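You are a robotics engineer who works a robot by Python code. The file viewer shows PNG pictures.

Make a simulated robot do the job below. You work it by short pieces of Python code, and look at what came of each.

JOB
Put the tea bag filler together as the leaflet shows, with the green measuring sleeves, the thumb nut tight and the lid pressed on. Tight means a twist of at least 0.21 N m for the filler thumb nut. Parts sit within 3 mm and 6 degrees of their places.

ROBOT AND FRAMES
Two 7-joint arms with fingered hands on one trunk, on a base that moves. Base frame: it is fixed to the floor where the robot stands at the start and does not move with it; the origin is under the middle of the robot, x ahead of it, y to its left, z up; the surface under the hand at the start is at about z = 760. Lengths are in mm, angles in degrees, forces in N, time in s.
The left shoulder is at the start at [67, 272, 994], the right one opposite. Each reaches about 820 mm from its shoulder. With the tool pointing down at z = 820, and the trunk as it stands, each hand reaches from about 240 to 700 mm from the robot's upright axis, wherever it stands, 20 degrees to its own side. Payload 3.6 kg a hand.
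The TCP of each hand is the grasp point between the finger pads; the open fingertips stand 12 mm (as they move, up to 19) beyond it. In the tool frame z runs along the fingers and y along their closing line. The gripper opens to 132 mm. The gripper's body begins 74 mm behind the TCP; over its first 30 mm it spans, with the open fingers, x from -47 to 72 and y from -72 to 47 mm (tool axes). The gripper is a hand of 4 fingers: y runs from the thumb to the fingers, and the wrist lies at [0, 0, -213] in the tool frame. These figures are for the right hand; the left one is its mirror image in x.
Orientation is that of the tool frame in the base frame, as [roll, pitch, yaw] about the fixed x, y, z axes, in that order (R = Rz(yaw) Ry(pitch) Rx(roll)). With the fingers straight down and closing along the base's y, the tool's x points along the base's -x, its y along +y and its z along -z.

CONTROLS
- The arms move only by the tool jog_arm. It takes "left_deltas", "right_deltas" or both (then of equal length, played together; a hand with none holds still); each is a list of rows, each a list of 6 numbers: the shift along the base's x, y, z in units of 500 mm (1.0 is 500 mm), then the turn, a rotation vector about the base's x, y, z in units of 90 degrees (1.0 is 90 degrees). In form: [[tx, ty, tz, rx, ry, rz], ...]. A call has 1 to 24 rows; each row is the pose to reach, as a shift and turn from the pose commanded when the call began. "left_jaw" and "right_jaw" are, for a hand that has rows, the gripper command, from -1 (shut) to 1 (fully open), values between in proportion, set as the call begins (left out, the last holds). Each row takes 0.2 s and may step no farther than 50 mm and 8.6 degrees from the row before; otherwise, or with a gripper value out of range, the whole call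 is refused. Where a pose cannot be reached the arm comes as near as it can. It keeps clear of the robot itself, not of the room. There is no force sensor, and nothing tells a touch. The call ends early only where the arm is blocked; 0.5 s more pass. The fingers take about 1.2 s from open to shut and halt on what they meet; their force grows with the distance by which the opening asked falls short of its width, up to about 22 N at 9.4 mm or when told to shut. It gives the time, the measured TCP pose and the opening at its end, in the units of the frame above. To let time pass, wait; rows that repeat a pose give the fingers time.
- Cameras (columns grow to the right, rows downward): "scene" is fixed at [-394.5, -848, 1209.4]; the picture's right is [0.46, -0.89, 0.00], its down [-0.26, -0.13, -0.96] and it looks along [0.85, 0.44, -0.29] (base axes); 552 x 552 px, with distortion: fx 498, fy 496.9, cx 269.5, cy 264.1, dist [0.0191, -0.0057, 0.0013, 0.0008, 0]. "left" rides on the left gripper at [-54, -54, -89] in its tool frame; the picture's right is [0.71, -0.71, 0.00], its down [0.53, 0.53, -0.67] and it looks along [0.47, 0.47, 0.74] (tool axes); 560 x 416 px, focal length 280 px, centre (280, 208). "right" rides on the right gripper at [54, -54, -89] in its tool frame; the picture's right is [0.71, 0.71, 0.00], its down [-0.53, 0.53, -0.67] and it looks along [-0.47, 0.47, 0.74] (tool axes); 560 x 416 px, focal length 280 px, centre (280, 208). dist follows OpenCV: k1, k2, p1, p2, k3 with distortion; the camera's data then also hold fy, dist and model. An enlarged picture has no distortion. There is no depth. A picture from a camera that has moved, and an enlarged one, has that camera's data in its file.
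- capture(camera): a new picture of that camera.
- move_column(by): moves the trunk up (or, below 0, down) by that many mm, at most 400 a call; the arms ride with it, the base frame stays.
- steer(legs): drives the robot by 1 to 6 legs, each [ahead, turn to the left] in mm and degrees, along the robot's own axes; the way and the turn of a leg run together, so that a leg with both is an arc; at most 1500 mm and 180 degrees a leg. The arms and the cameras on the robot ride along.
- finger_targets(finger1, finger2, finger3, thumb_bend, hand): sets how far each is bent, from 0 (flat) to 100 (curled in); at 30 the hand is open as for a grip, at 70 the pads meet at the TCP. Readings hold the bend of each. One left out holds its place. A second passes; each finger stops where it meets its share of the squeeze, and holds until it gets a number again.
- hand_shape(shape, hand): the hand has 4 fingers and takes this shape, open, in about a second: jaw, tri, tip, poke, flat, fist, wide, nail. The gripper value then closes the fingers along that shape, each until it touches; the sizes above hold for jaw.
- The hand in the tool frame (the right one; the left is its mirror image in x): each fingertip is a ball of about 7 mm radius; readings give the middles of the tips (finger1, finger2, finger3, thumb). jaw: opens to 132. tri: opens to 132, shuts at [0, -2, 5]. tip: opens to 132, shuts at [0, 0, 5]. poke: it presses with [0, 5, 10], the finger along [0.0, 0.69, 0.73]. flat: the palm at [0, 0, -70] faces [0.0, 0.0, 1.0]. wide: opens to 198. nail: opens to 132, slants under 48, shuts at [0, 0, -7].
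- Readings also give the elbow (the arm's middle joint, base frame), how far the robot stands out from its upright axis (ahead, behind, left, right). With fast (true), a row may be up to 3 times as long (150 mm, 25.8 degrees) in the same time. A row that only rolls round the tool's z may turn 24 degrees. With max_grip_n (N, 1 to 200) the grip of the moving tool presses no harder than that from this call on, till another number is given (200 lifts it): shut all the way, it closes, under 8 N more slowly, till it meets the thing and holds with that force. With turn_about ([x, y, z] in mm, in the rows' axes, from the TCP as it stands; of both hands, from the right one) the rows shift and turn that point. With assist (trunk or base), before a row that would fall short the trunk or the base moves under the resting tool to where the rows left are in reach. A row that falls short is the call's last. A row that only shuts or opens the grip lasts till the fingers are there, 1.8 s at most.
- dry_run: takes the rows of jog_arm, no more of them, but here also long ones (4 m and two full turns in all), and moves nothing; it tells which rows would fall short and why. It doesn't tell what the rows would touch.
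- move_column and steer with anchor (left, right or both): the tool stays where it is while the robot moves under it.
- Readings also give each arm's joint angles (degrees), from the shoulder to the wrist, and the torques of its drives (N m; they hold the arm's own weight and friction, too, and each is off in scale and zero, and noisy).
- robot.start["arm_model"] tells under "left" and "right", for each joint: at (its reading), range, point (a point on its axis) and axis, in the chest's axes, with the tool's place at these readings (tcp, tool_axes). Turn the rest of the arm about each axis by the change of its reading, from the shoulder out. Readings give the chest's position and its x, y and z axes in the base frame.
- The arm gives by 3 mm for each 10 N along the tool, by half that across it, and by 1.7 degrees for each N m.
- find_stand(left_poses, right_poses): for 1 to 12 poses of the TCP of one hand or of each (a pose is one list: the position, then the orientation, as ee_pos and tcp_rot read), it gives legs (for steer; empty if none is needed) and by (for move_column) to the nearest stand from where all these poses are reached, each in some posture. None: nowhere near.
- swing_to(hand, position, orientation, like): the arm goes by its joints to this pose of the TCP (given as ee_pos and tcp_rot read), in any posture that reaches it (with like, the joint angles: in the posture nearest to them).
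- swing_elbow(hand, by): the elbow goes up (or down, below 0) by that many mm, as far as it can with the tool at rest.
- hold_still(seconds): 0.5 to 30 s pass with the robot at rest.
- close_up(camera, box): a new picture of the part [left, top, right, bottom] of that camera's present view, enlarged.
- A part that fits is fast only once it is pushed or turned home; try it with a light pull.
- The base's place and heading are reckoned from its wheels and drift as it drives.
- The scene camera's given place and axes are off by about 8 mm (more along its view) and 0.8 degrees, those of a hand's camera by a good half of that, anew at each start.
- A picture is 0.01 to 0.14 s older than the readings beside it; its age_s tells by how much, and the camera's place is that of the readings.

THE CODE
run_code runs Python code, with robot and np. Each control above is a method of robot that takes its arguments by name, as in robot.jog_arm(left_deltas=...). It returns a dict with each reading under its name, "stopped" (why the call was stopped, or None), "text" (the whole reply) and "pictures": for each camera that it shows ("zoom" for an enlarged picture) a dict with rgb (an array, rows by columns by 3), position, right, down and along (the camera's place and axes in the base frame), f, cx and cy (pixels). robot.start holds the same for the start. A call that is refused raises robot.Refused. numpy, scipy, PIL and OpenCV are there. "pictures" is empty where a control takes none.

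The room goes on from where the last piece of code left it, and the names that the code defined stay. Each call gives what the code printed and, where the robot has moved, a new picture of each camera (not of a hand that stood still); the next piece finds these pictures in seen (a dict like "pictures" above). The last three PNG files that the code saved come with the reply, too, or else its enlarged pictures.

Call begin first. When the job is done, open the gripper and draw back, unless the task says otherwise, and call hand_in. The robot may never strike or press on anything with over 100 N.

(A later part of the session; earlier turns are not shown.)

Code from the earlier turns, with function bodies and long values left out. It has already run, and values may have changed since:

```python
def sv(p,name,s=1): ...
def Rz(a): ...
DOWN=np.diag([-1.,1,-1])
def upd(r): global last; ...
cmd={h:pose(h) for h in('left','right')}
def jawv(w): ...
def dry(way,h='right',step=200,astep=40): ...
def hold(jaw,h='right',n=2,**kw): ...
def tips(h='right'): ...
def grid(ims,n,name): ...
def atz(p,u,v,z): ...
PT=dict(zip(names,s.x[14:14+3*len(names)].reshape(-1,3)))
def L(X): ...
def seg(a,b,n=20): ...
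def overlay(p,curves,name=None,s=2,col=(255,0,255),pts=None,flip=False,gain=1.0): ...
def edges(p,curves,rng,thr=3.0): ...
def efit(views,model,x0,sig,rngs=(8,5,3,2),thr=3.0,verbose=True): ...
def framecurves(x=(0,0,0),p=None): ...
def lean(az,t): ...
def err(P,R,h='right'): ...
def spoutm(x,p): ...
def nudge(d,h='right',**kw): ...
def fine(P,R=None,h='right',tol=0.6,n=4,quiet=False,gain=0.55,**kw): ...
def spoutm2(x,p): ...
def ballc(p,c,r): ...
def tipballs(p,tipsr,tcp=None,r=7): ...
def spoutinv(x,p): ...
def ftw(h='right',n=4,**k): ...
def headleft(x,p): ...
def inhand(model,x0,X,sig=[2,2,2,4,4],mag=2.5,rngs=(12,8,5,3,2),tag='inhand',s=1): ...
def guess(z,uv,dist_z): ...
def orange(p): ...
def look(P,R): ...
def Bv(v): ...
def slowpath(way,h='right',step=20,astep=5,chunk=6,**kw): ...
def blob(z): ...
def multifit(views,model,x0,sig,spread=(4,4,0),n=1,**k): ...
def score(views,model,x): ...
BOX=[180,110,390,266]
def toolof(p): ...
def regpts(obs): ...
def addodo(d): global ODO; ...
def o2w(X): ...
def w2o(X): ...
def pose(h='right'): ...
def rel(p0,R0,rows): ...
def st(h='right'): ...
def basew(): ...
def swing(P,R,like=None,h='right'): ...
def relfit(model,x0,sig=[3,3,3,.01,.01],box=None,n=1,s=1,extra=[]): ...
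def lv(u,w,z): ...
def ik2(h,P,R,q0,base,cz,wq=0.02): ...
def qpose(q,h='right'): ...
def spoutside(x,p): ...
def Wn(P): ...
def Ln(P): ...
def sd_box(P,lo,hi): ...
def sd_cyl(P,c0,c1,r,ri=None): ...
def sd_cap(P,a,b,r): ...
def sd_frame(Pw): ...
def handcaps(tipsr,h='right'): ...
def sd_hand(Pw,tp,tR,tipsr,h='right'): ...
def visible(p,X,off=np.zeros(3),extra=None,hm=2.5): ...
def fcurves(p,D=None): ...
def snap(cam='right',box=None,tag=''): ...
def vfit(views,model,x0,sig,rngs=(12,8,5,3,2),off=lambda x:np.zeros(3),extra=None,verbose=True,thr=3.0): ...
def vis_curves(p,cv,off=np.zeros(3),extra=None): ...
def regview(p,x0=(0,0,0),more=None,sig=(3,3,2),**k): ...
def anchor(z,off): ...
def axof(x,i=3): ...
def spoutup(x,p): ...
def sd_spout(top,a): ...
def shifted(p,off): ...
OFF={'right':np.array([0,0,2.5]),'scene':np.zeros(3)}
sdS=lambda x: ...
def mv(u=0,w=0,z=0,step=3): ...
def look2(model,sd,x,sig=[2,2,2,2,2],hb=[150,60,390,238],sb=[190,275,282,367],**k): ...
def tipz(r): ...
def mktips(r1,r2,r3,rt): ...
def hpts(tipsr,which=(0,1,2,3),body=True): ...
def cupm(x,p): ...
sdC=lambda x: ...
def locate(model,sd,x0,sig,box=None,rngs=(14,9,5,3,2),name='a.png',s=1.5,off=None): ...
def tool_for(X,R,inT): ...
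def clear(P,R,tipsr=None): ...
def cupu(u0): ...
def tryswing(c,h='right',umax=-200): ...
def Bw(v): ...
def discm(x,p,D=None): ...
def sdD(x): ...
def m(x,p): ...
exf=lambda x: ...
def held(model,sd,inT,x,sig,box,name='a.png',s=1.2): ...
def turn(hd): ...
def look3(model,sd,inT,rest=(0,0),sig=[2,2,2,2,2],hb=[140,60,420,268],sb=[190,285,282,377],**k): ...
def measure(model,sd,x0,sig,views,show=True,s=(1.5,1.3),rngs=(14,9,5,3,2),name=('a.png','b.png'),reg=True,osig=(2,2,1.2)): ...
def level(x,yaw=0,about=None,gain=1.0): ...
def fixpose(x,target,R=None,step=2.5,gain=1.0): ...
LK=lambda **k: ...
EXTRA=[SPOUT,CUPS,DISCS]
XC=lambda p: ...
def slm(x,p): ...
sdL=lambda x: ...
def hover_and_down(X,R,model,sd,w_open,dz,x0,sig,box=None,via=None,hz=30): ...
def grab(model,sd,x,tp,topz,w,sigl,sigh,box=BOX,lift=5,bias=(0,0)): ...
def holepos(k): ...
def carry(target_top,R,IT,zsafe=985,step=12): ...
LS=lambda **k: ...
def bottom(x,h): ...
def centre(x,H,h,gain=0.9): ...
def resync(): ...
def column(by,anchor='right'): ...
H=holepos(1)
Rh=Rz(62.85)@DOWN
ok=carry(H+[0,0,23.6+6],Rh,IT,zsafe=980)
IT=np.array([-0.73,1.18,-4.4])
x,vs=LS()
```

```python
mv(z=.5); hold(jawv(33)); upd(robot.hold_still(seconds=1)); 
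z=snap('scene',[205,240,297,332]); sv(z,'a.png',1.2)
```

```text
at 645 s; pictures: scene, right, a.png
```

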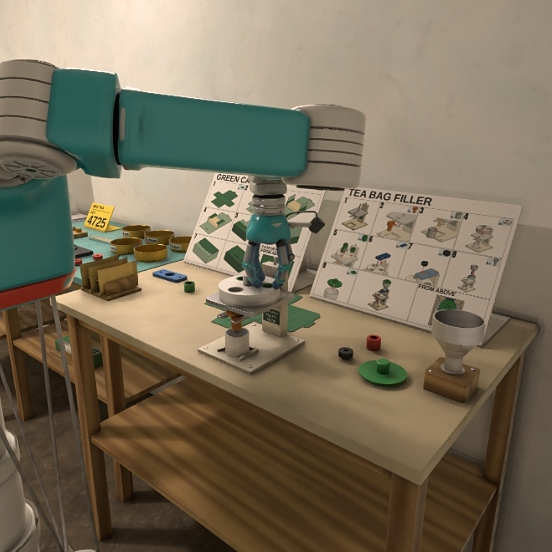

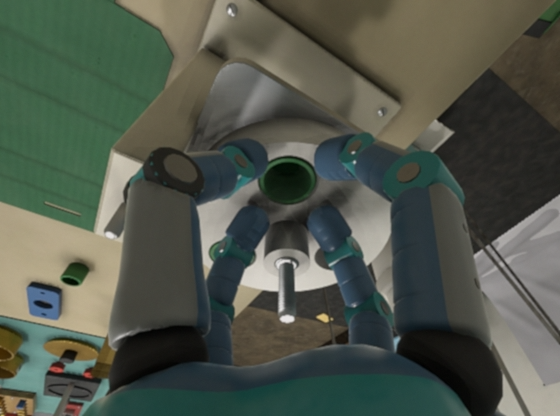

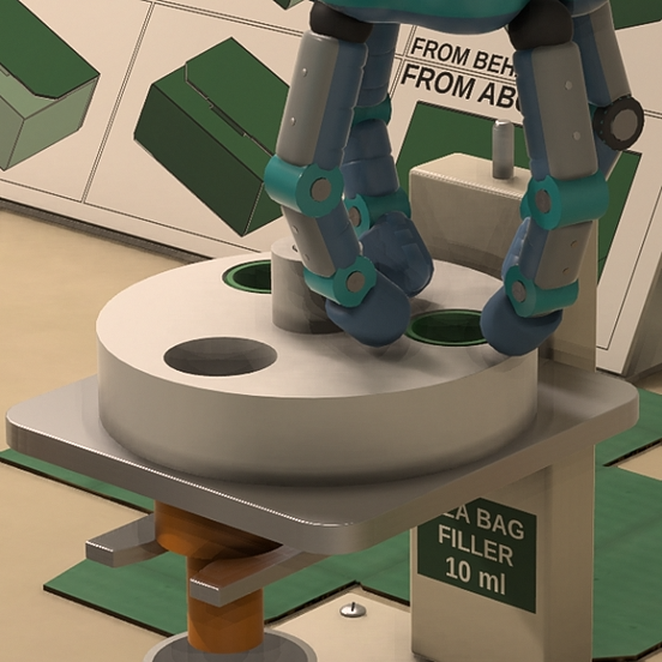

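```python
R=cmd['right'][1]; c=cmd['right'][0].copy()
slowpath([(c+[0,0,15],R)],step=3); slowpath([(np.r_[c[:2],1015],R)],step=12); st()
print({k:np.round(v,1) for k,v in PT.items()})
print(basew())
```

```text
right t 646.6 world [ 385.76 -445.35  925.  ] local [ 19.34 -32.32 925.  ] rpy [-179.9     0.1  -116.97] w 33.8 q [69.8, 57.8, -70.8, 101.7, -95.6, 83.2, 73.3] stop None
right t 649.1 world [ 383.66 -446.45 1016.2 ] local [  17.52  -33.84 1016.2 ] rpy [-179.9     0.1  -116.97] w 33.9 q [77.5, 61.2, -65.8, 103.1, -87.1, 91.7, 73.5] stop None
right t 649.1 world [ 383.66 -446.45 1016.2 ] local [  17.52  -33.84 1016.2 ] rpy [-179.9     0.1  -116.97] w 33.9 q [77.5, 61.2, -65.8, 103.1, -87.1, 91.7, 73.5] stop None
{'cBL': array([ 463.9, -403.5,  915.7]), 'cBR': array([ 453.3, -452.3,  915.6]), 'cFL': array([ 444.4, -398.9,  914.7]), 'cFR': array([ 433. , -448.9,  914.9]), 'cup': array([ 337.7, -559.4,  800.7]), 'g1': array([ 516.7, -503.8,  781.5]), 'g2': array([ 379.1, -282.6,  782.2]), 'hole': array([ 337.1, -401.6,  870.5]), 'knob': array([ 393.2, -667.7,  787.3]), 'nut': array([ 426.4, -588.2,  774.7]), 'pin': array([ 448.4, -425.7,  931.4]), 'post': array([ 373.7, -409.7,  943.1]), 'red': array([ 489.3, -623.8,  781.9]), 'sBL': array([ 462.7, -369.2,  767.6]), 'sBR': array([ 437.2, -482.6,  767.4]), 'sFL': array([ 324.8, -338.8,  767.8]), 'sFR': array([ 299.2, -452.5,  767.9]), 'spout': array([ 487.7, -702. ,  803. ])}
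(np.float64(-18.641246247817627), np.float64(-105.68540188910254), np.float64(-11.266353320931511))
at 649 s; pictures: scene, right
```

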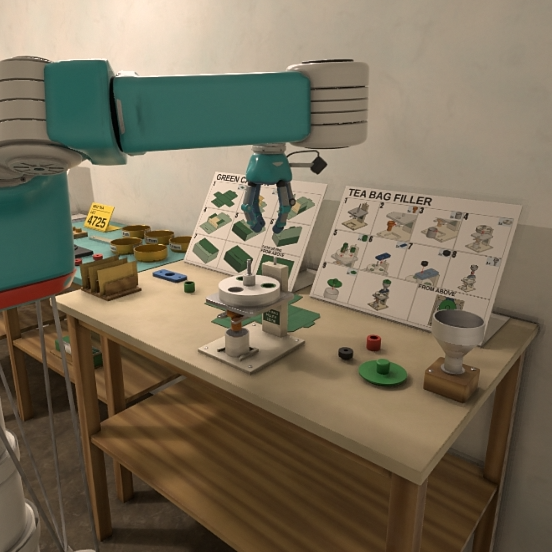

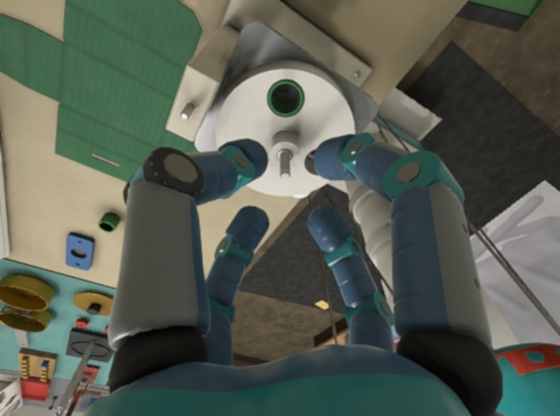

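```python
turn(29)
G3=np.array([595,-100,782.6]); Rg=Rz(102.85)@DOWN
dry([(G3+[0,0,200],Rg),(G3+[0,0,-4],Rg)])
```

```text
None
(np.float64(-17.033259987645664), np.float64(-119.28445995159709), np.float64(28.433646679068488))
right t 654.0 world [ 513.07 -117.17 1016.8 ] local [  73.81  315.44 1016.8 ] rpy [180.    -0.1  -76.67] w 33.9 q [77.5, 63.7, -65.0, 108.8, -86.6, 91.9, 76.7] stop None
jaw w 33.9 bend [60.0, 60.0, 60.0, 60.0] tips [[22.4, 0.4, 5.0], [-0.5, 22.8, 4.8], [-22.2, 0.1, 4.7], [0.1, -22.5, 5.0]]
every row is in reach
right fingertips at the last pose, as now bent (base frame): [[594.0, -128.0, 772.0], [567.0, -110.0, 772.0], [584.0, -83.0, 772.0], [612.0, -100.0, 772.0]]
at 654 s; pictures: scene, right, left
```

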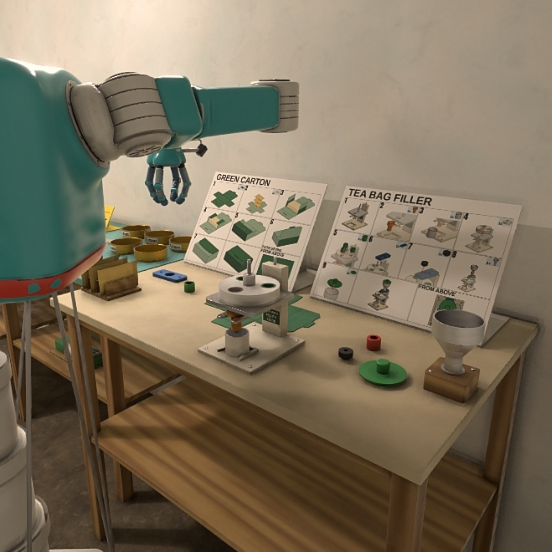

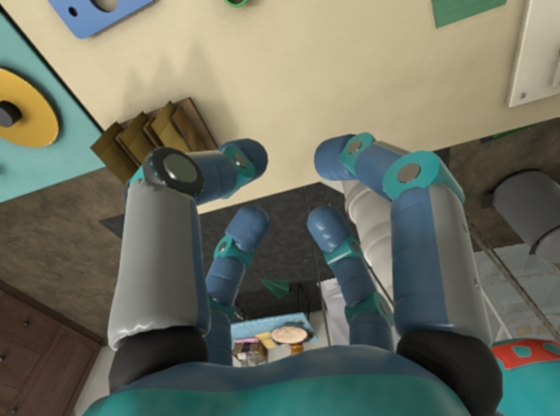

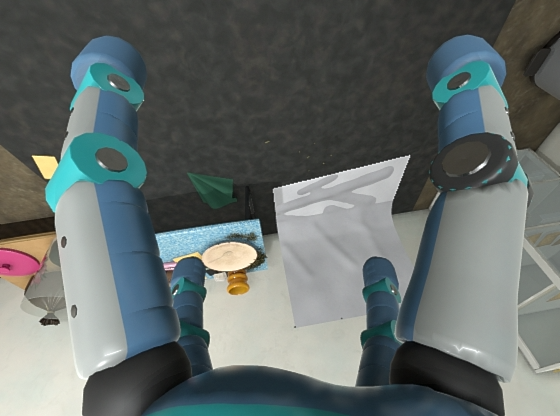

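```python
p=seen['scene']; ps=snap('scene',None) if False else None
sc=snap('scene',[140,230,250,320]); sv(sc,'b.png',1.3)
for uv in [(183,262),(297,289)]: 
    print(atz(snap('scene',None) if False else seen['scene'],*uv,759) if False else '')
Rg=Rz(75)@DOWN
slowpath([(np.array([590,-80,960.]),Rg)],step=12)
z=snap('right',None); sv(z,'a.png',2)
```

```text
right t 657.5 world [589.34 -79.13 958.6 ] local [140.23 368.86 958.6 ] rpy [ 180.     -0.2  -105.07] w 33.9 q [75.9, 52.4, -68.9, 85.0, -92.8, 87.7, 91.2] stop None
at 657 s; pictures: scene, right, b.png, a.png
```

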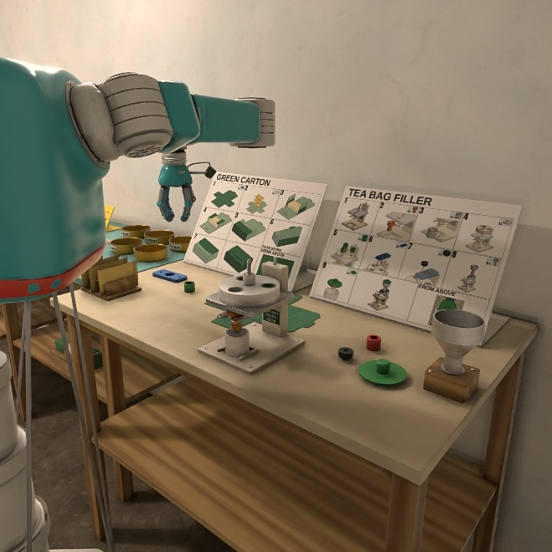

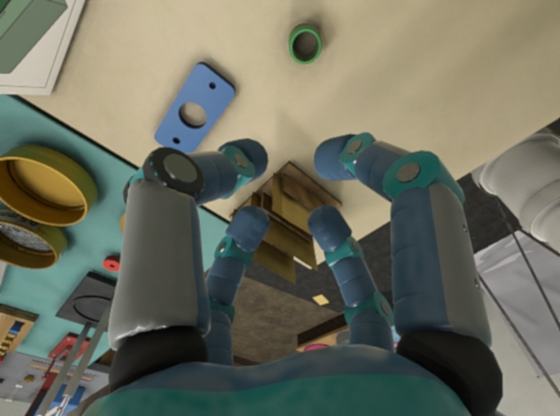

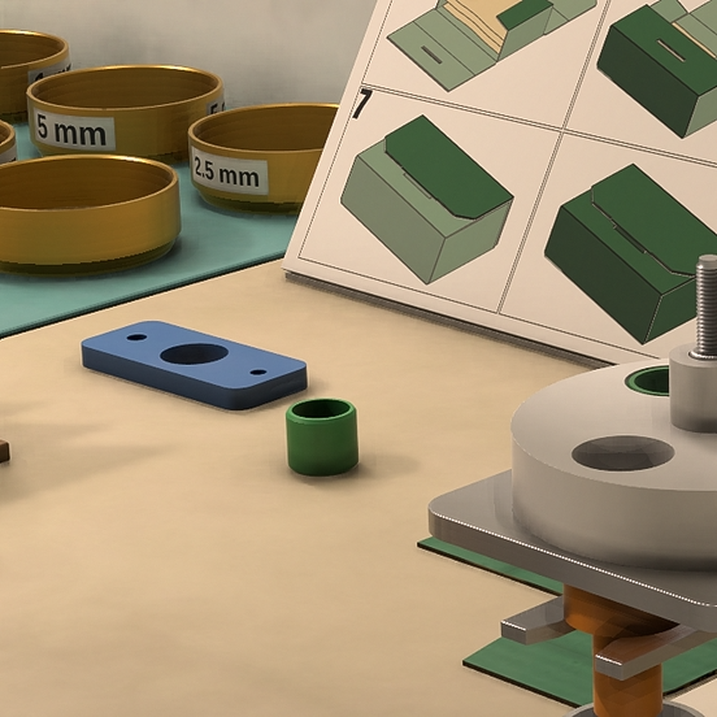

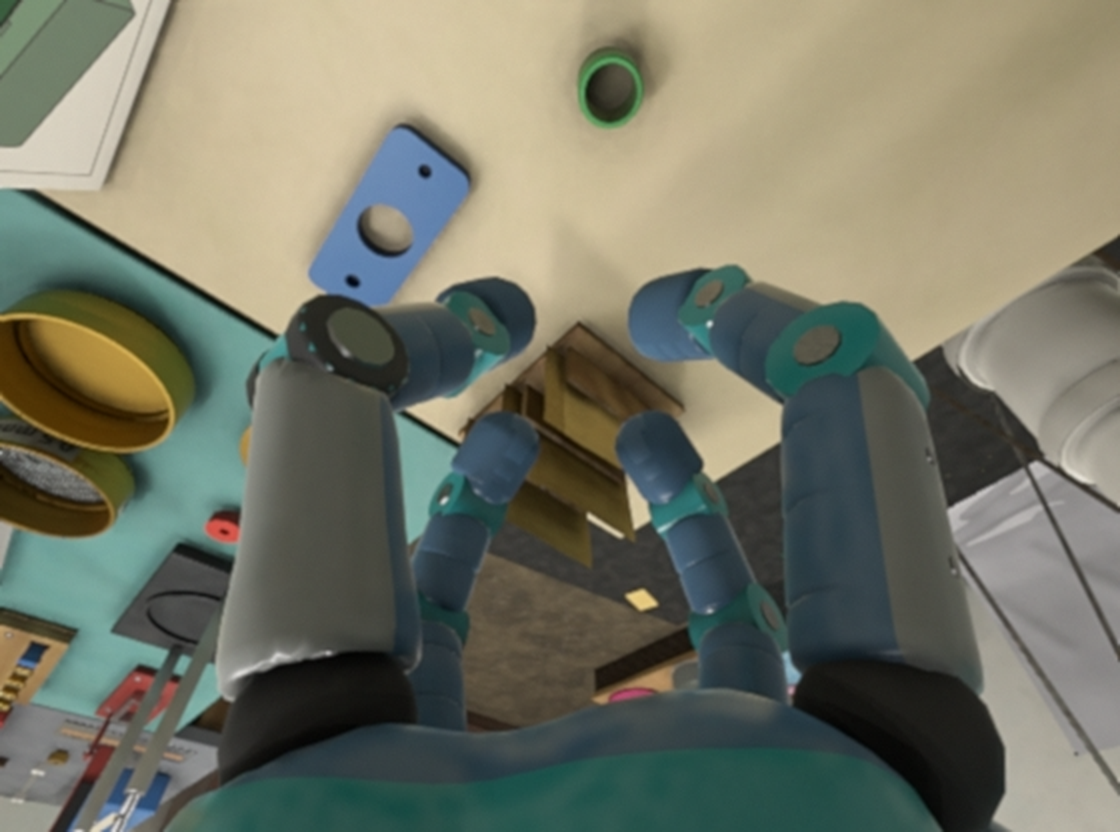

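```python
g=atz(z,305.3,44.7,782.6); print(g)
print('leaflet corner',atz(z,52,94,762), atz(z,86,0,762)); print('blue holes',atz(z,212.5,85.5,770),atz(z,192.5,114.5,770),atz(z,176,140.5,770))
sigl=[4,4,0.5,.1,.1]
X=np.array([g[0],g[1],782.6-4.2])
x,tp=hover_and_down(X,Rg,slm,sdL,46,0,np.r_[g,0,0],sigl,box=[140,40,420,248])
```

```text
[ 586.57 -108.81  782.6 ]
leaflet corner [781.01  60.64 762.  ] [759.26 -41.19 762.  ]
blue holes [642.74 -32.78 770.  ] [650.08   5.06 770.  ] [656.23  43.07 770.  ]
right t 661.4 world [ 586.66 -110.03  808.3 ] local [144.2 338.1 808.3] rpy [ 180.     -0.2  -105.07] w 47.4 q [62.4, 48.4, -74.3, 79.5, -102.4, 72.9, 87.9] stop None
vfit [ 586.74 -108.57  779.03   -0.02    0.01] inl 140/149 med 0.26
  rel [ -1.5    2.39 -25.58] in tool [-2.4   1.66 25.57] axis [-0.02  0.01]
at 661 s; pictures: scene, right, a.png
```

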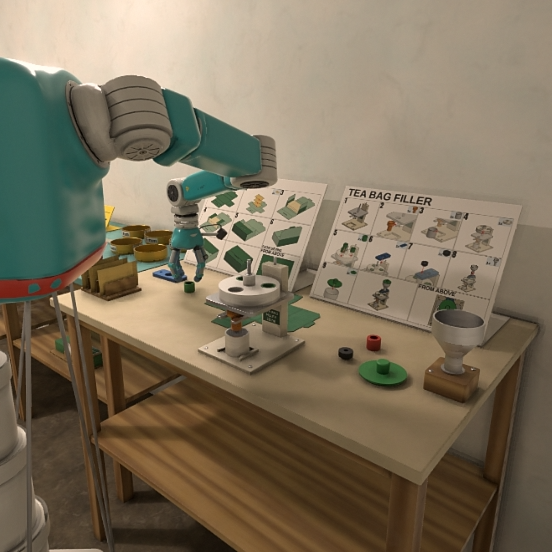

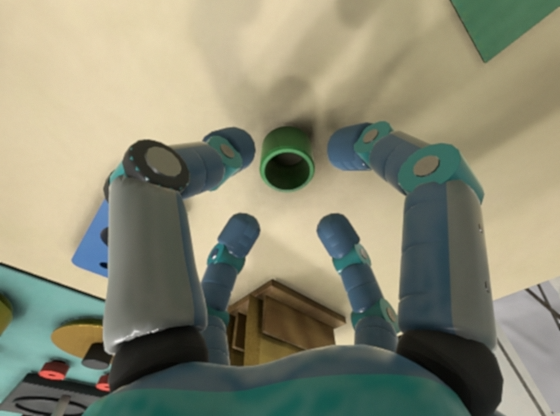

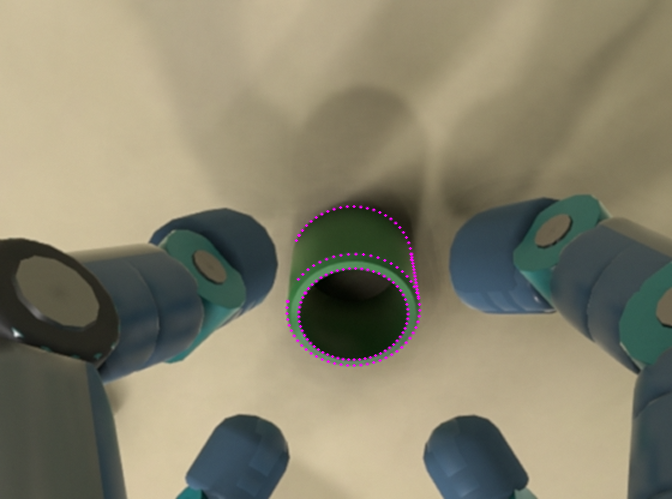

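```python
sigl=[3,3,2,.1,.1]
x,IT=grab(slm,sdL,x,tp,-4.2,24,sigl,[1.5,1.5,1.5,2,2],bias=(-0.4,0.8)); st(); print(IT)
```

```text
vfit [ 586.05 -108.96  780.87    0.46    0.02] inl 142/160 med 0.49
  rel [0.5  0.3  0.01] in tool [-0.32 -0.49 -0.01] axis [0.44 0.11]
vfit [ 586.69 -108.64  780.05   -0.03    0.04] inl 127/163 med 0.33
  in tool [-0.23  0.74 -2.93] axis in tool [0.12 0.03] axis local [-0.04  0.03]
jaw w 28.5 bend [64.0, 64.0, 64.0, 61.0] tips [[18.3, -0.2, 4.4], [-0.4, 16.1, 4.0], [-18.5, 0.5, 3.6], [-0.2, -19.3, 4.1]]
vfit [ 587.03 -108.27  780.91    0.9    -0.36] inl 76/86 med 0.20
  in tool [-0.81  0.46 -3.81] axis in tool [ 0.28 -0.98] axis local [ 0.95 -0.16]
jaw w 29.6 bend [64.0, 64.0, 64.0, 61.0] tips [[18.3, -0.2, 4.4], [-0.4, 16.1, 4.0], [-18.5, 0.5, 3.6], [-0.2, -19.3, 4.1]]
vfit [ 586.31 -106.55  786.47    0.44    0.22] inl 76/90 med 0.23
  in tool [-1.01  0.66 -4.16] axis in tool [-0.17 -0.37] axis local [0.38 0.31]
right t 670.4 world [ 585.96 -106.53  784.6 ] local [142.76 341.37 784.6 ] rpy [ 180.     -0.2  -105.07] w 29.6 q [61.0, 46.1, -75.1, 76.3, -103.5, 70.8, 87.0] stop None
[-1.01  0.66 -4.16]
at 670 s; pictures: scene, right, a.png
```

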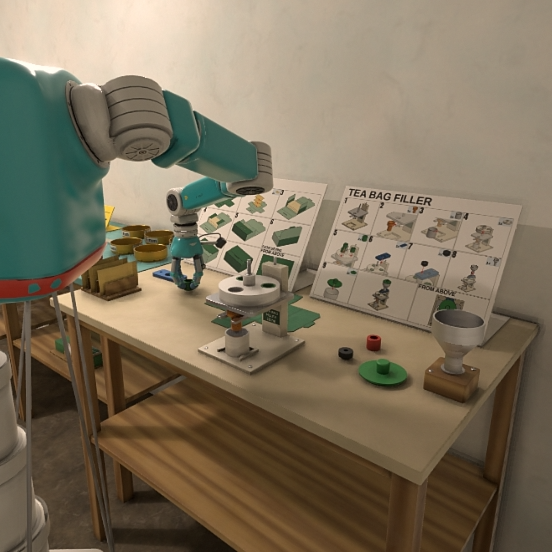

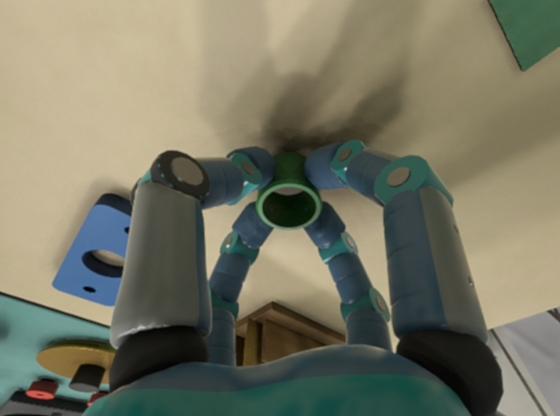

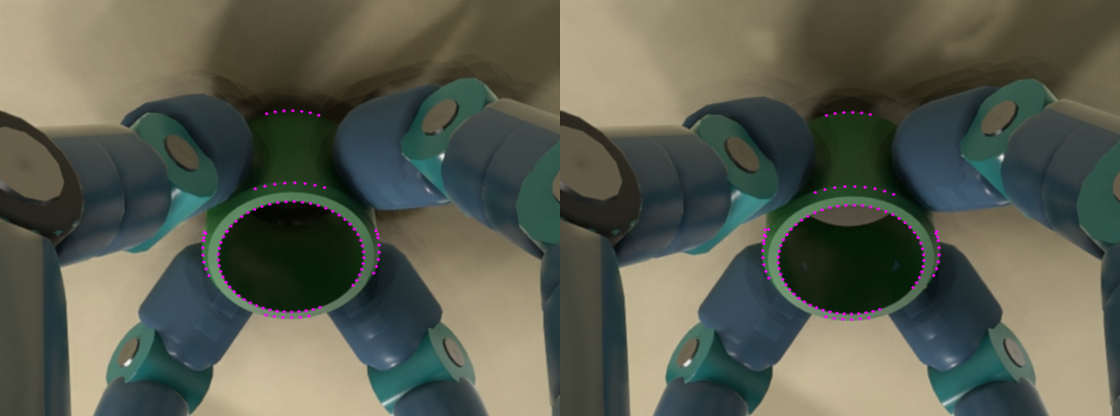

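```python
R=cmd['right'][1]; c=cmd['right'][0].copy()
slowpath([(np.r_[c[:2],900],R),(np.array([530,-115,1015.]),R)],step=12)
turn(-12); resync()
x,it,zs=held(slm,sdL,IT,np.zeros(5),[1.5,1.5,1.5,2,2],BOX)
H=holepos(0); Rh=Rz(32.85)@DOWN; print(H,L(H))
dry([(H+[0,0,90],Rh),(H+[0,0,15],Rh)])
```

```text
right t 676.6 world [ 529.97 -116.16 1013.  ] local [  90.11  320.03 1013.  ] rpy [-179.9    -0.2  -105.07] w 29.6 q [76.8, 62.5, -64.4, 104.9, -87.7, 92.5, 102.1] stop None
None
(np.float64(-15.130735160476958), np.float64(-123.58334344408753), np.float64(-12.36635332093151))
right t 681.5 world [ 400.97 -470.44 1013.4 ] local [  39.55  -53.59 1013.4 ] rpy [-180.     -0.2  -145.87] w 29.4 q [76.9, 59.8, -65.2, 99.0, -88.1, 92.6, 98.7] stop None
jaw w 29.4 bend [64.0, 64.0, 64.0, 61.0] tips [[18.3, -0.2, 4.4], [0.2, 17.3, 2.6], [-18.5, 0.2, 3.4], [0.6, -17.7, 4.1]]
vfit [ 401.39 -470.76 1016.3    -0.01   -0.47] inl 78/84 med 0.25
  in tool [-0.98  1.04 -4.29] axis in tool [ 0.43 -0.51] axis local [ 0.09 -0.46]
[ 337.58 -401.86  894.3 ] [-37.   -0.1 894.3]
every row is in reach
right fingertips at the last pose, as now bent (base frame): [[317.0, -417.0, 908.0], [323.0, -393.0, 909.0], [347.0, -397.0, 909.0], [342.0, -422.0, 908.0]]
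at 682 s; pictures: scene, right, left, a.png
```

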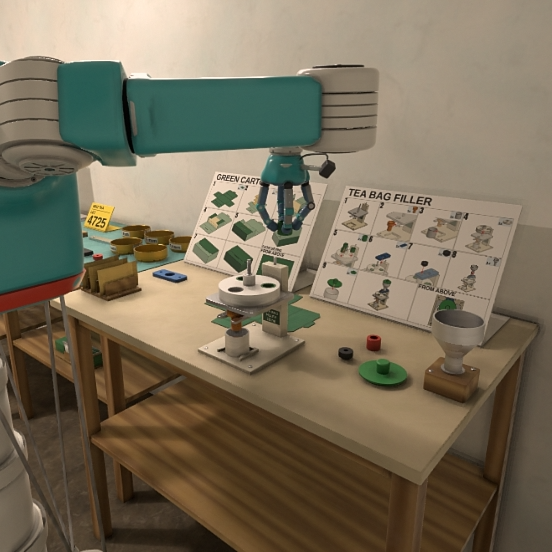

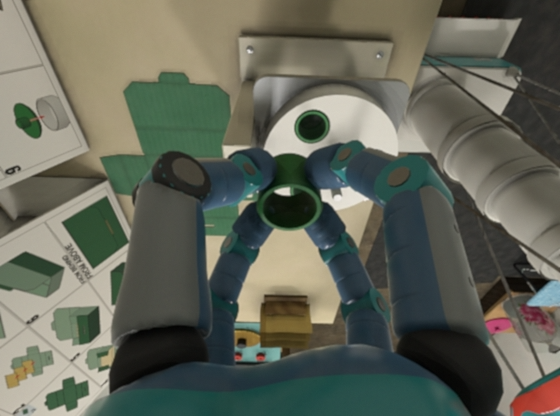

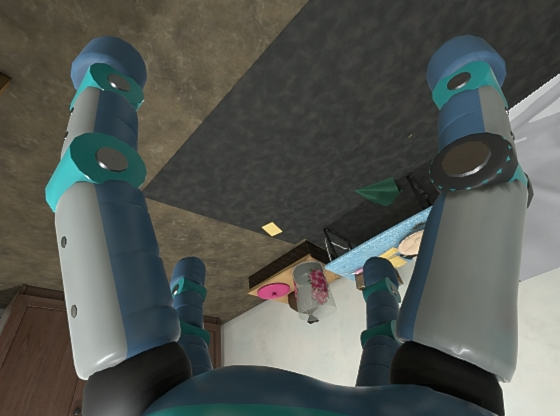

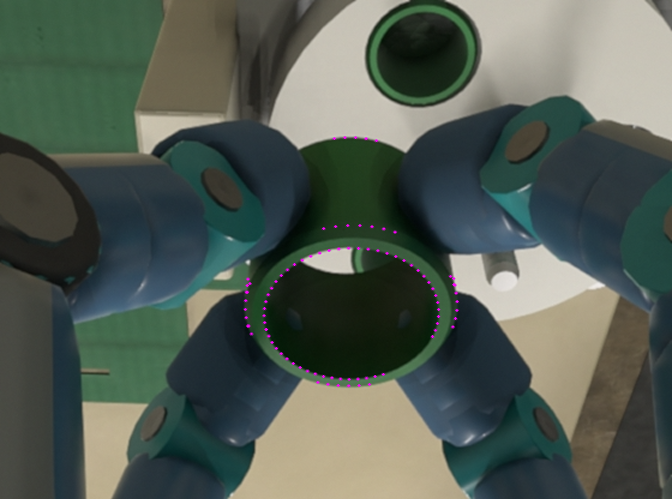

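```python
IT=it.copy()
P=H+[0,0,23.6+35]-Rh@IT
slowpath([(np.r_[P[:2],1000],Rh),(P,Rh)],step=10)
z=snap('right',[100,20,460,288]); zs=shifted(z,OFF['right']); overlay(zs,vis_curves(zs,fcurves(zs)+XC if False else fcurves(zs),extra=EXTRA),'a.png',s=1.6)
```

```text
slow 2.5 [76.2, 59.8, -65.1, 110.3, -88.2, 92.1, 110.3]
right t 687.5 world [ 336.03 -402.48  950.1 ] local [-38.38  -1.03 950.1 ] rpy [-179.9     0.1  -147.17] w 29.4 q [70.8, 57.0, -68.4, 116.6, -95.6, 87.6, 118.7] stop None
at 687 s; pictures: scene, right, a.png
```

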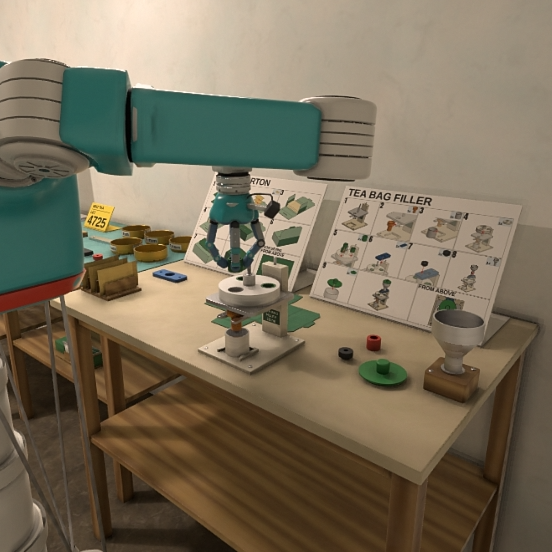

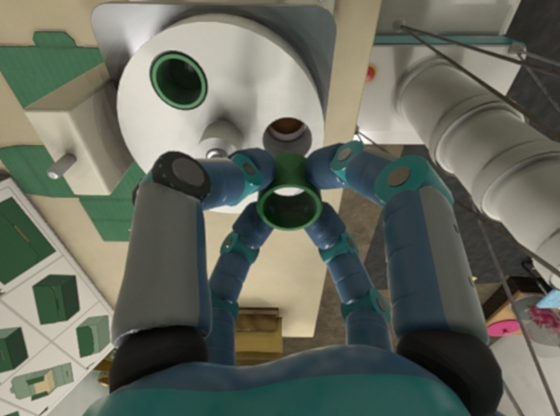

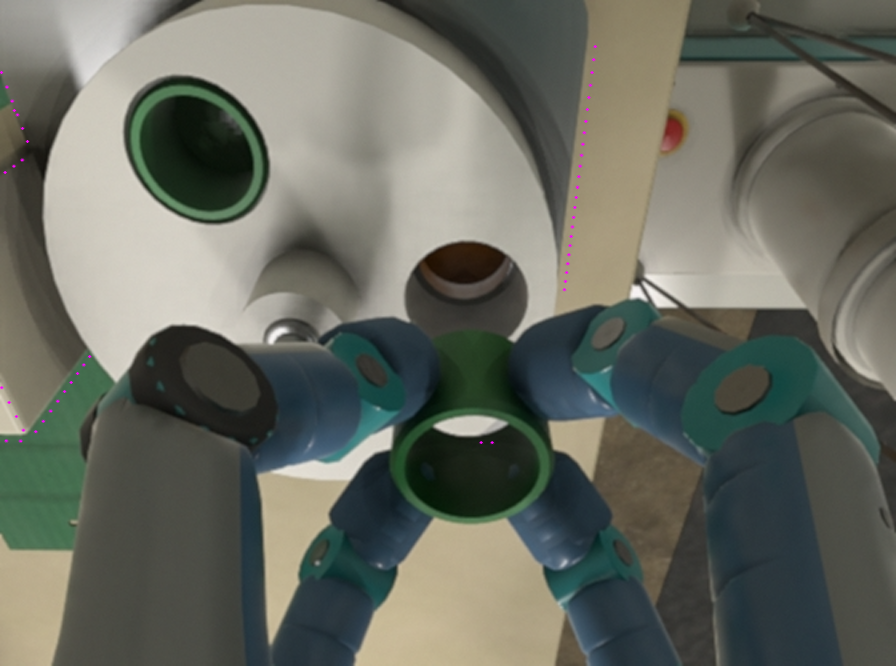

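```python
x,vs=look3(slm,sdL,IT,sig=[2,2,2,3,3],hb=[70,0,430,268],sb=[200,228,292,320],s=(1.5,1.3),osig=(4,4,2),rngs=(20,14,9,5,3,2))
```

```text
part local [-37.21   0.06 953.63] axis [-0.01 -1.09] rest [] inl 326/383 off [-0.4   0.44  1.7 ]
   tool local [-37.2   -1.51 949.64] part in tool [-1.11  1.11 -3.98]
at 687 s; pictures: a.png, b.png
```

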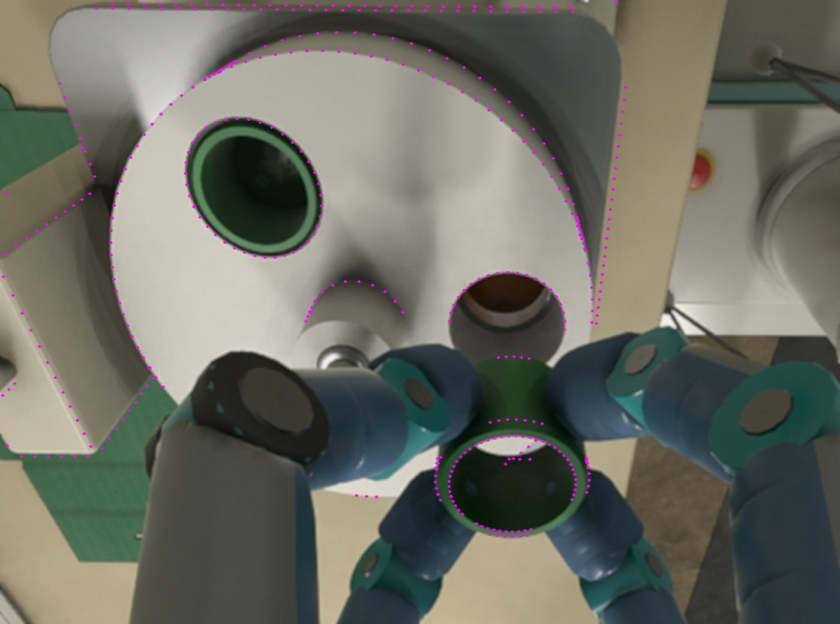

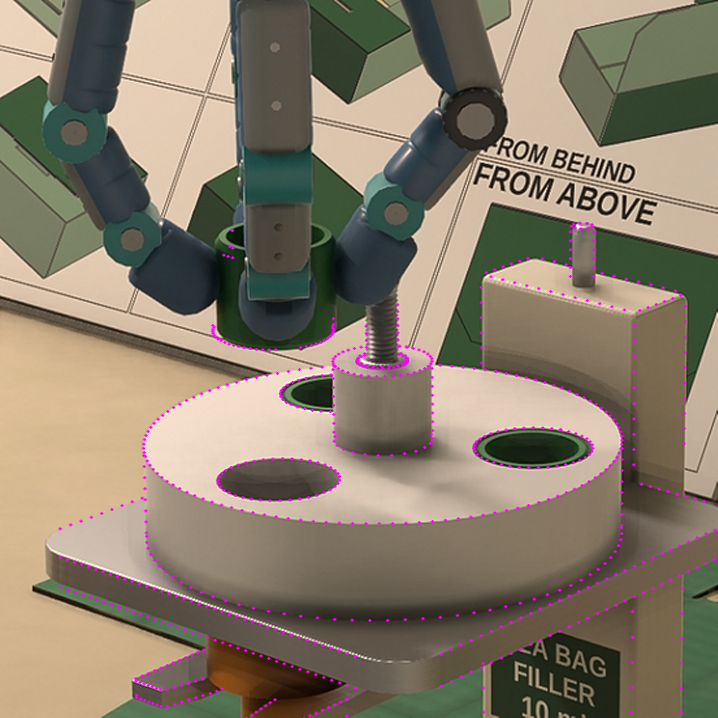

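```python
IT=np.array([-1.0,1.1,-4.1])
mv(z=921-x[2],step=5); x,vs=LS(); centre(x,H,23.6)
```

```text
part local [-37.2   -0.32 922.34] axis [-0.44 -0.03] rest [] inl 180/206 off [-0.52  1.18  1.  ]
   tool local [-37.17  -1.56 917.79] part in tool [-0.86  0.89 -4.55]
   lateral [0.02 0.21 0.  ]
at 689 s; pictures: scene, right, a.png, b.png
```

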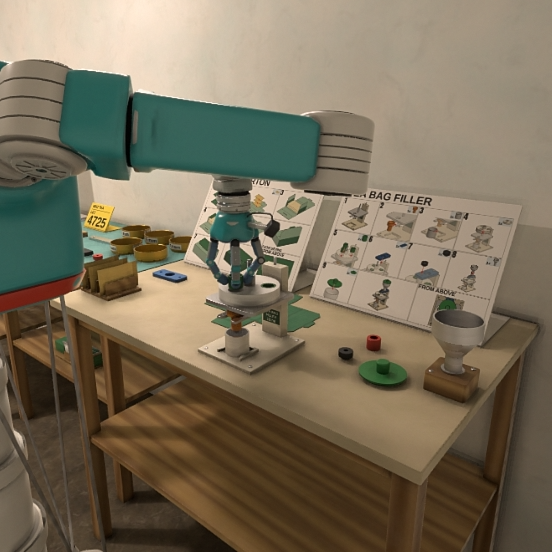

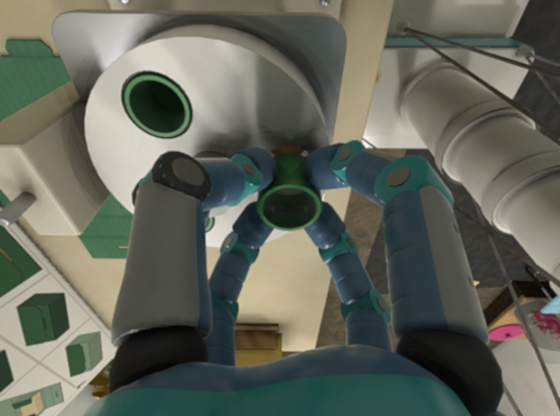

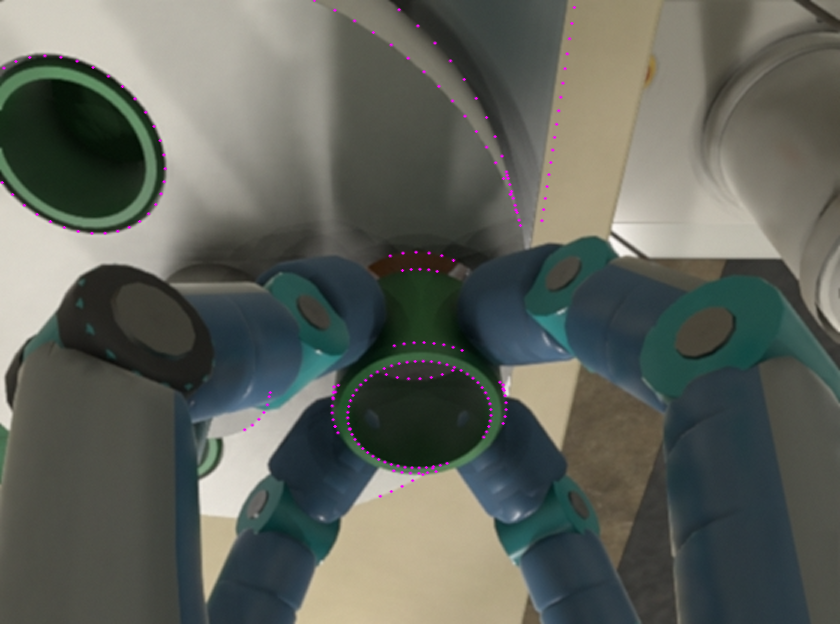

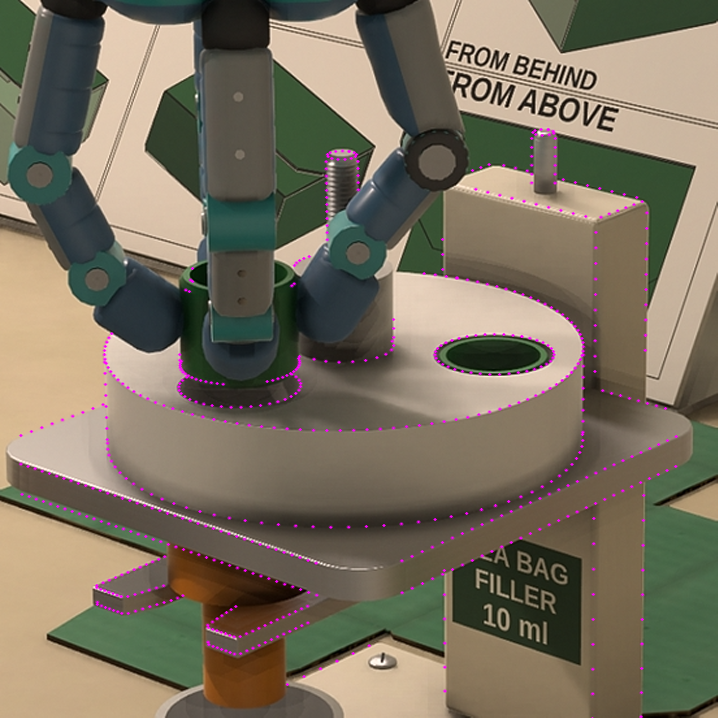

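```python
mv(z=913.8-x[2],step=1); x,vs=LS()
```

```text
part local [-36.9   -1.43 913.48] axis [-0.46 -4.46] rest [] inl 147/164 off [-1.16 -0.24  0.92]
   tool local [-36.95  -1.81 908.9 ] part in tool [-0.31  0.23 -4.57]
at 692 s; pictures: scene, right, a.png, b.png
```

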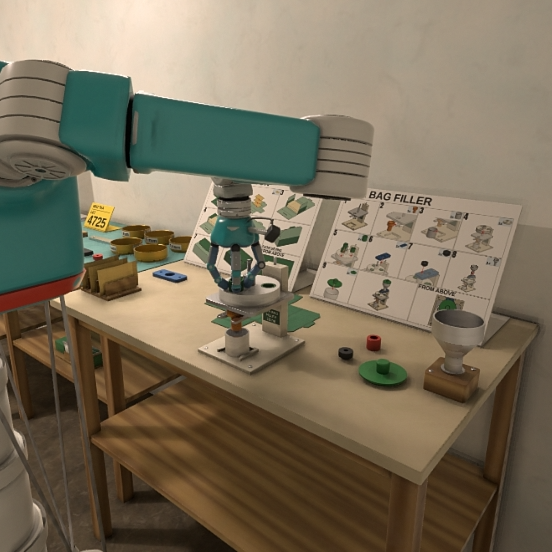

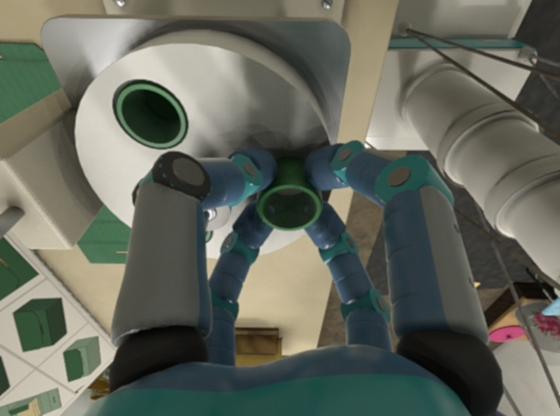

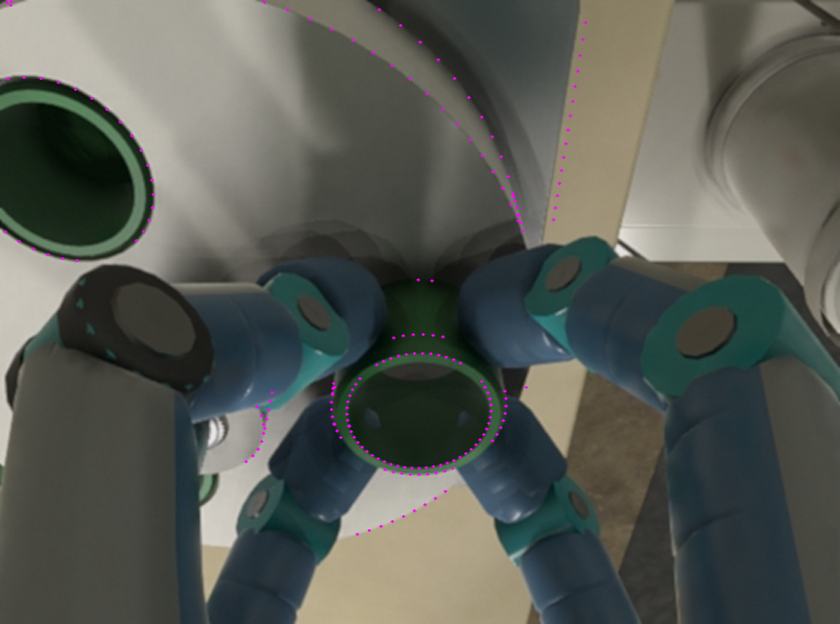

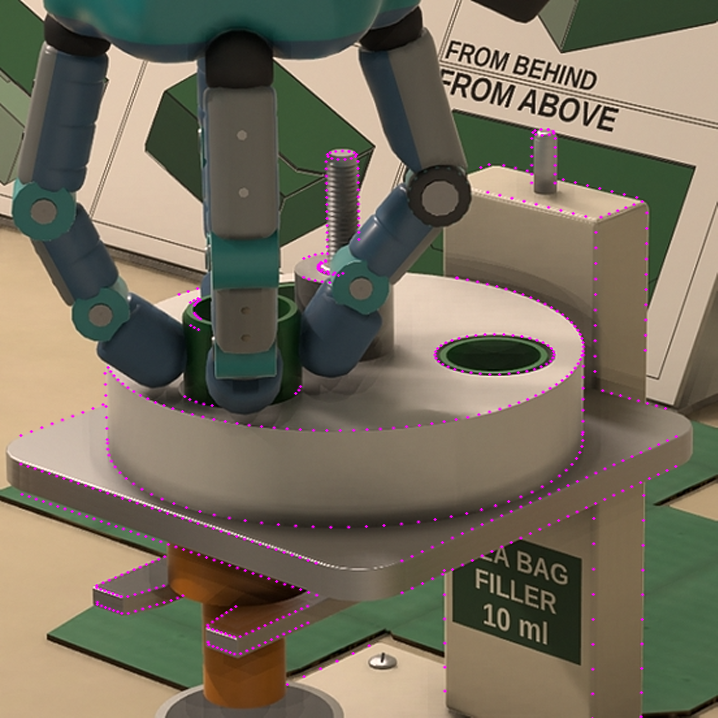

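```python
mv(z=.5); hold(jawv(33)); upd(robot.hold_still(seconds=1)); 
z=snap('scene',[205,240,297,332]); sv(z,'b.png',1.2)
```

```text
at 694 s; pictures: scene, right, b.png
```

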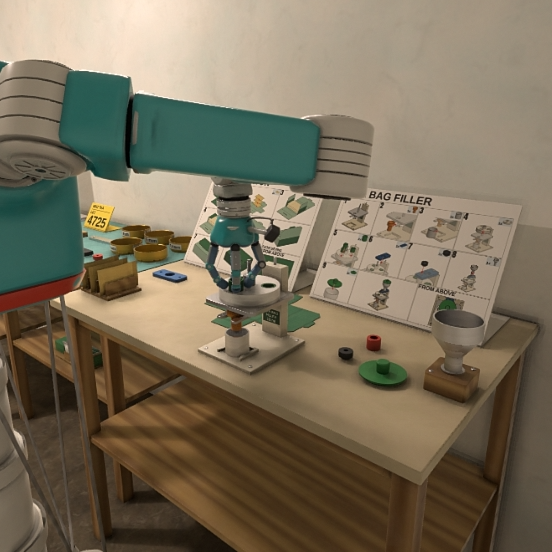

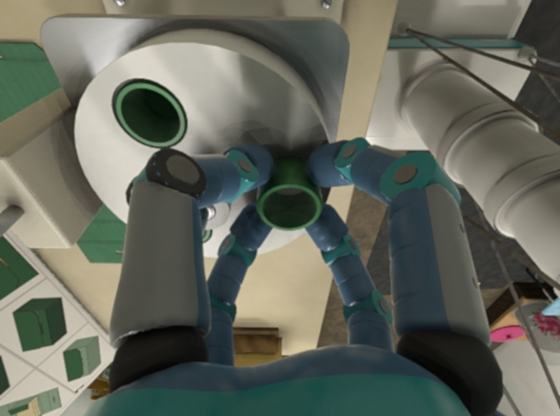

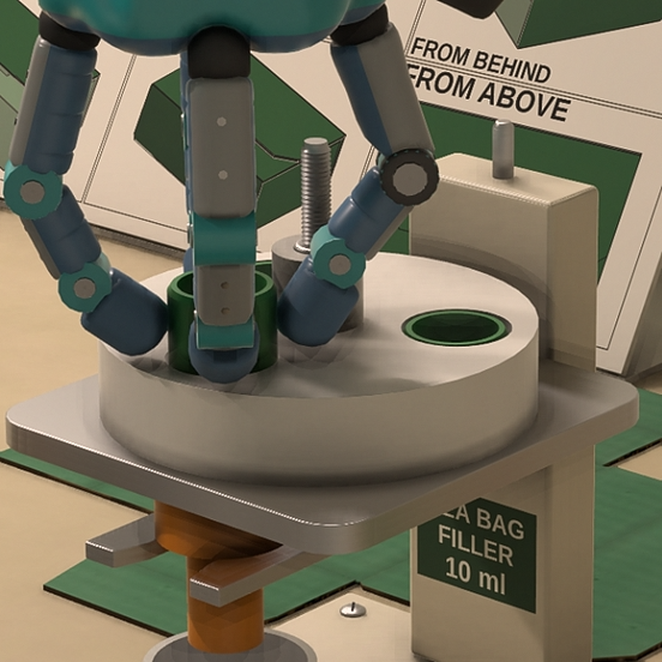

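```python
tips(); hold(jawv(38)); upd(robot.hold_still(seconds=1)); tips()
z=snap('scene',[205,240,297,332]); sv(z,'b.png',1.2)
```

```text
jaw w 33.4 bend [63.0, 63.0, 63.0, 60.0] tips [[20.2, -0.5, 3.2], [-0.3, 18.7, 3.1], [-19.6, -0.2, 3.9], [-0.1, -20.3, 3.3]]
jaw w 38.1 bend [59.0, 59.0, 59.0, 58.0] tips [[25.4, 0.0, 5.4], [-0.9, 25.1, 5.3], [-25.9, 0.0, 5.2], [0.1, -25.2, 5.2]]
at 696 s; pictures: scene, right, b.png
```

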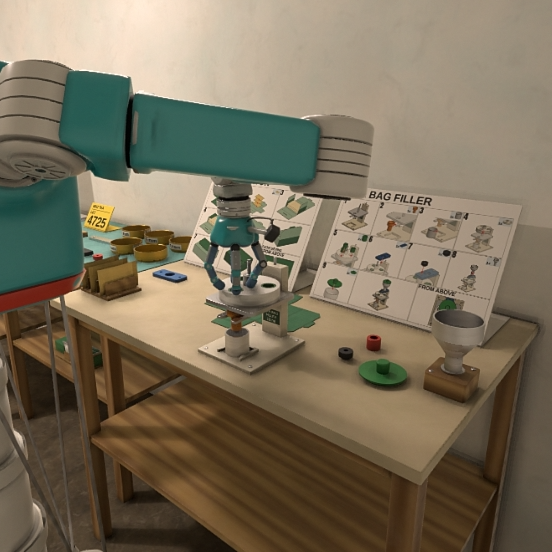

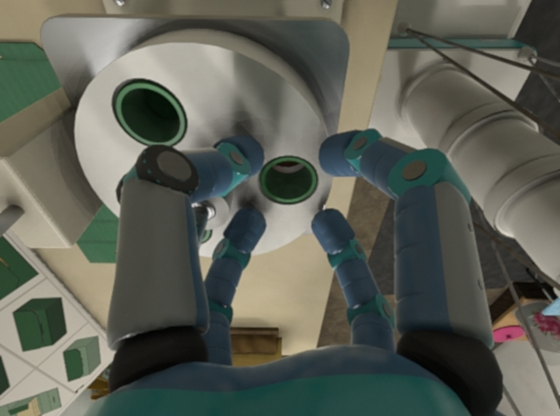

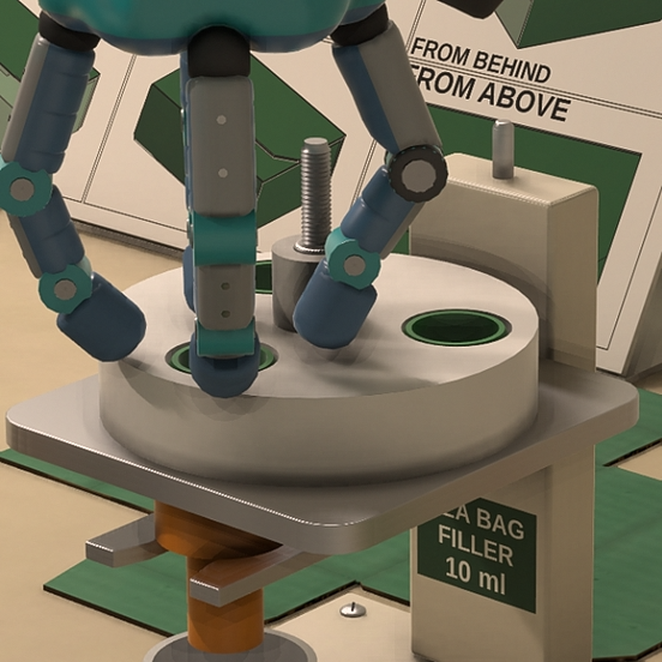

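```python
R=cmd['right'][1]; c=cmd['right'][0].copy()
slowpath([(c+[0,0,15],R)],step=3); slowpath([(np.r_[c[:2],985],R),(np.array([400,-470,1015.]),R)],step=12)
a=snap('scene',[205,240,297,332]); sv(a,'a.png',1.2)
turn(30)
b=snap('scene',[355,235,455,300]); sv(b,'b.png',2.2)
c_=snap('scene',[315,262,415,327]); d_=snap('scene',[410,255,510,335]); grid([c_['rgb'],d_['rgb']],2,'c.png') if False else None
sv(snap('scene',[310,180,525,345]),'c.png',2.4)
```

```text
right t 697.3 world [ 337.03 -403.38  926.  ] local [-37.21  -1.69 926.  ] rpy [-179.8     0.2  -147.17] w 38.1 q [68.3, 55.9, -69.9, 115.8, -99.0, 85.7, 118.4] stop None
right t 701.6 world [ 399.97 -470.44 1018.4 ] local [  38.57  -53.81 1018.4 ] rpy [-179.9     0.1  -147.07] w 38.1 q [76.5, 60.2, -63.9, 99.7, -88.0, 93.3, 100.4] stop None
None
(np.float64(-3.321458719419674), np.float64(-139.37641122519608), np.float64(30.933646679068488))
right t 706.6 world [ 535.46 -113.96 1018.  ] local [  95.01  323.35 1018.  ] rpy [ 180.      0.   -104.37] w 38.1 q [76.3, 62.8, -63.1, 105.7, -87.5, 93.3, 103.9] stop None
jaw w 38.1 bend [59.0, 59.0, 59.0, 58.0] tips [[25.4, 0.0, 5.4], [-0.9, 25.1, 5.3], [-25.9, 0.0, 5.2], [0.1, -25.2, 5.2]]
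at 707 s; pictures: scene, right, left, a.png, b.png, c.png
```

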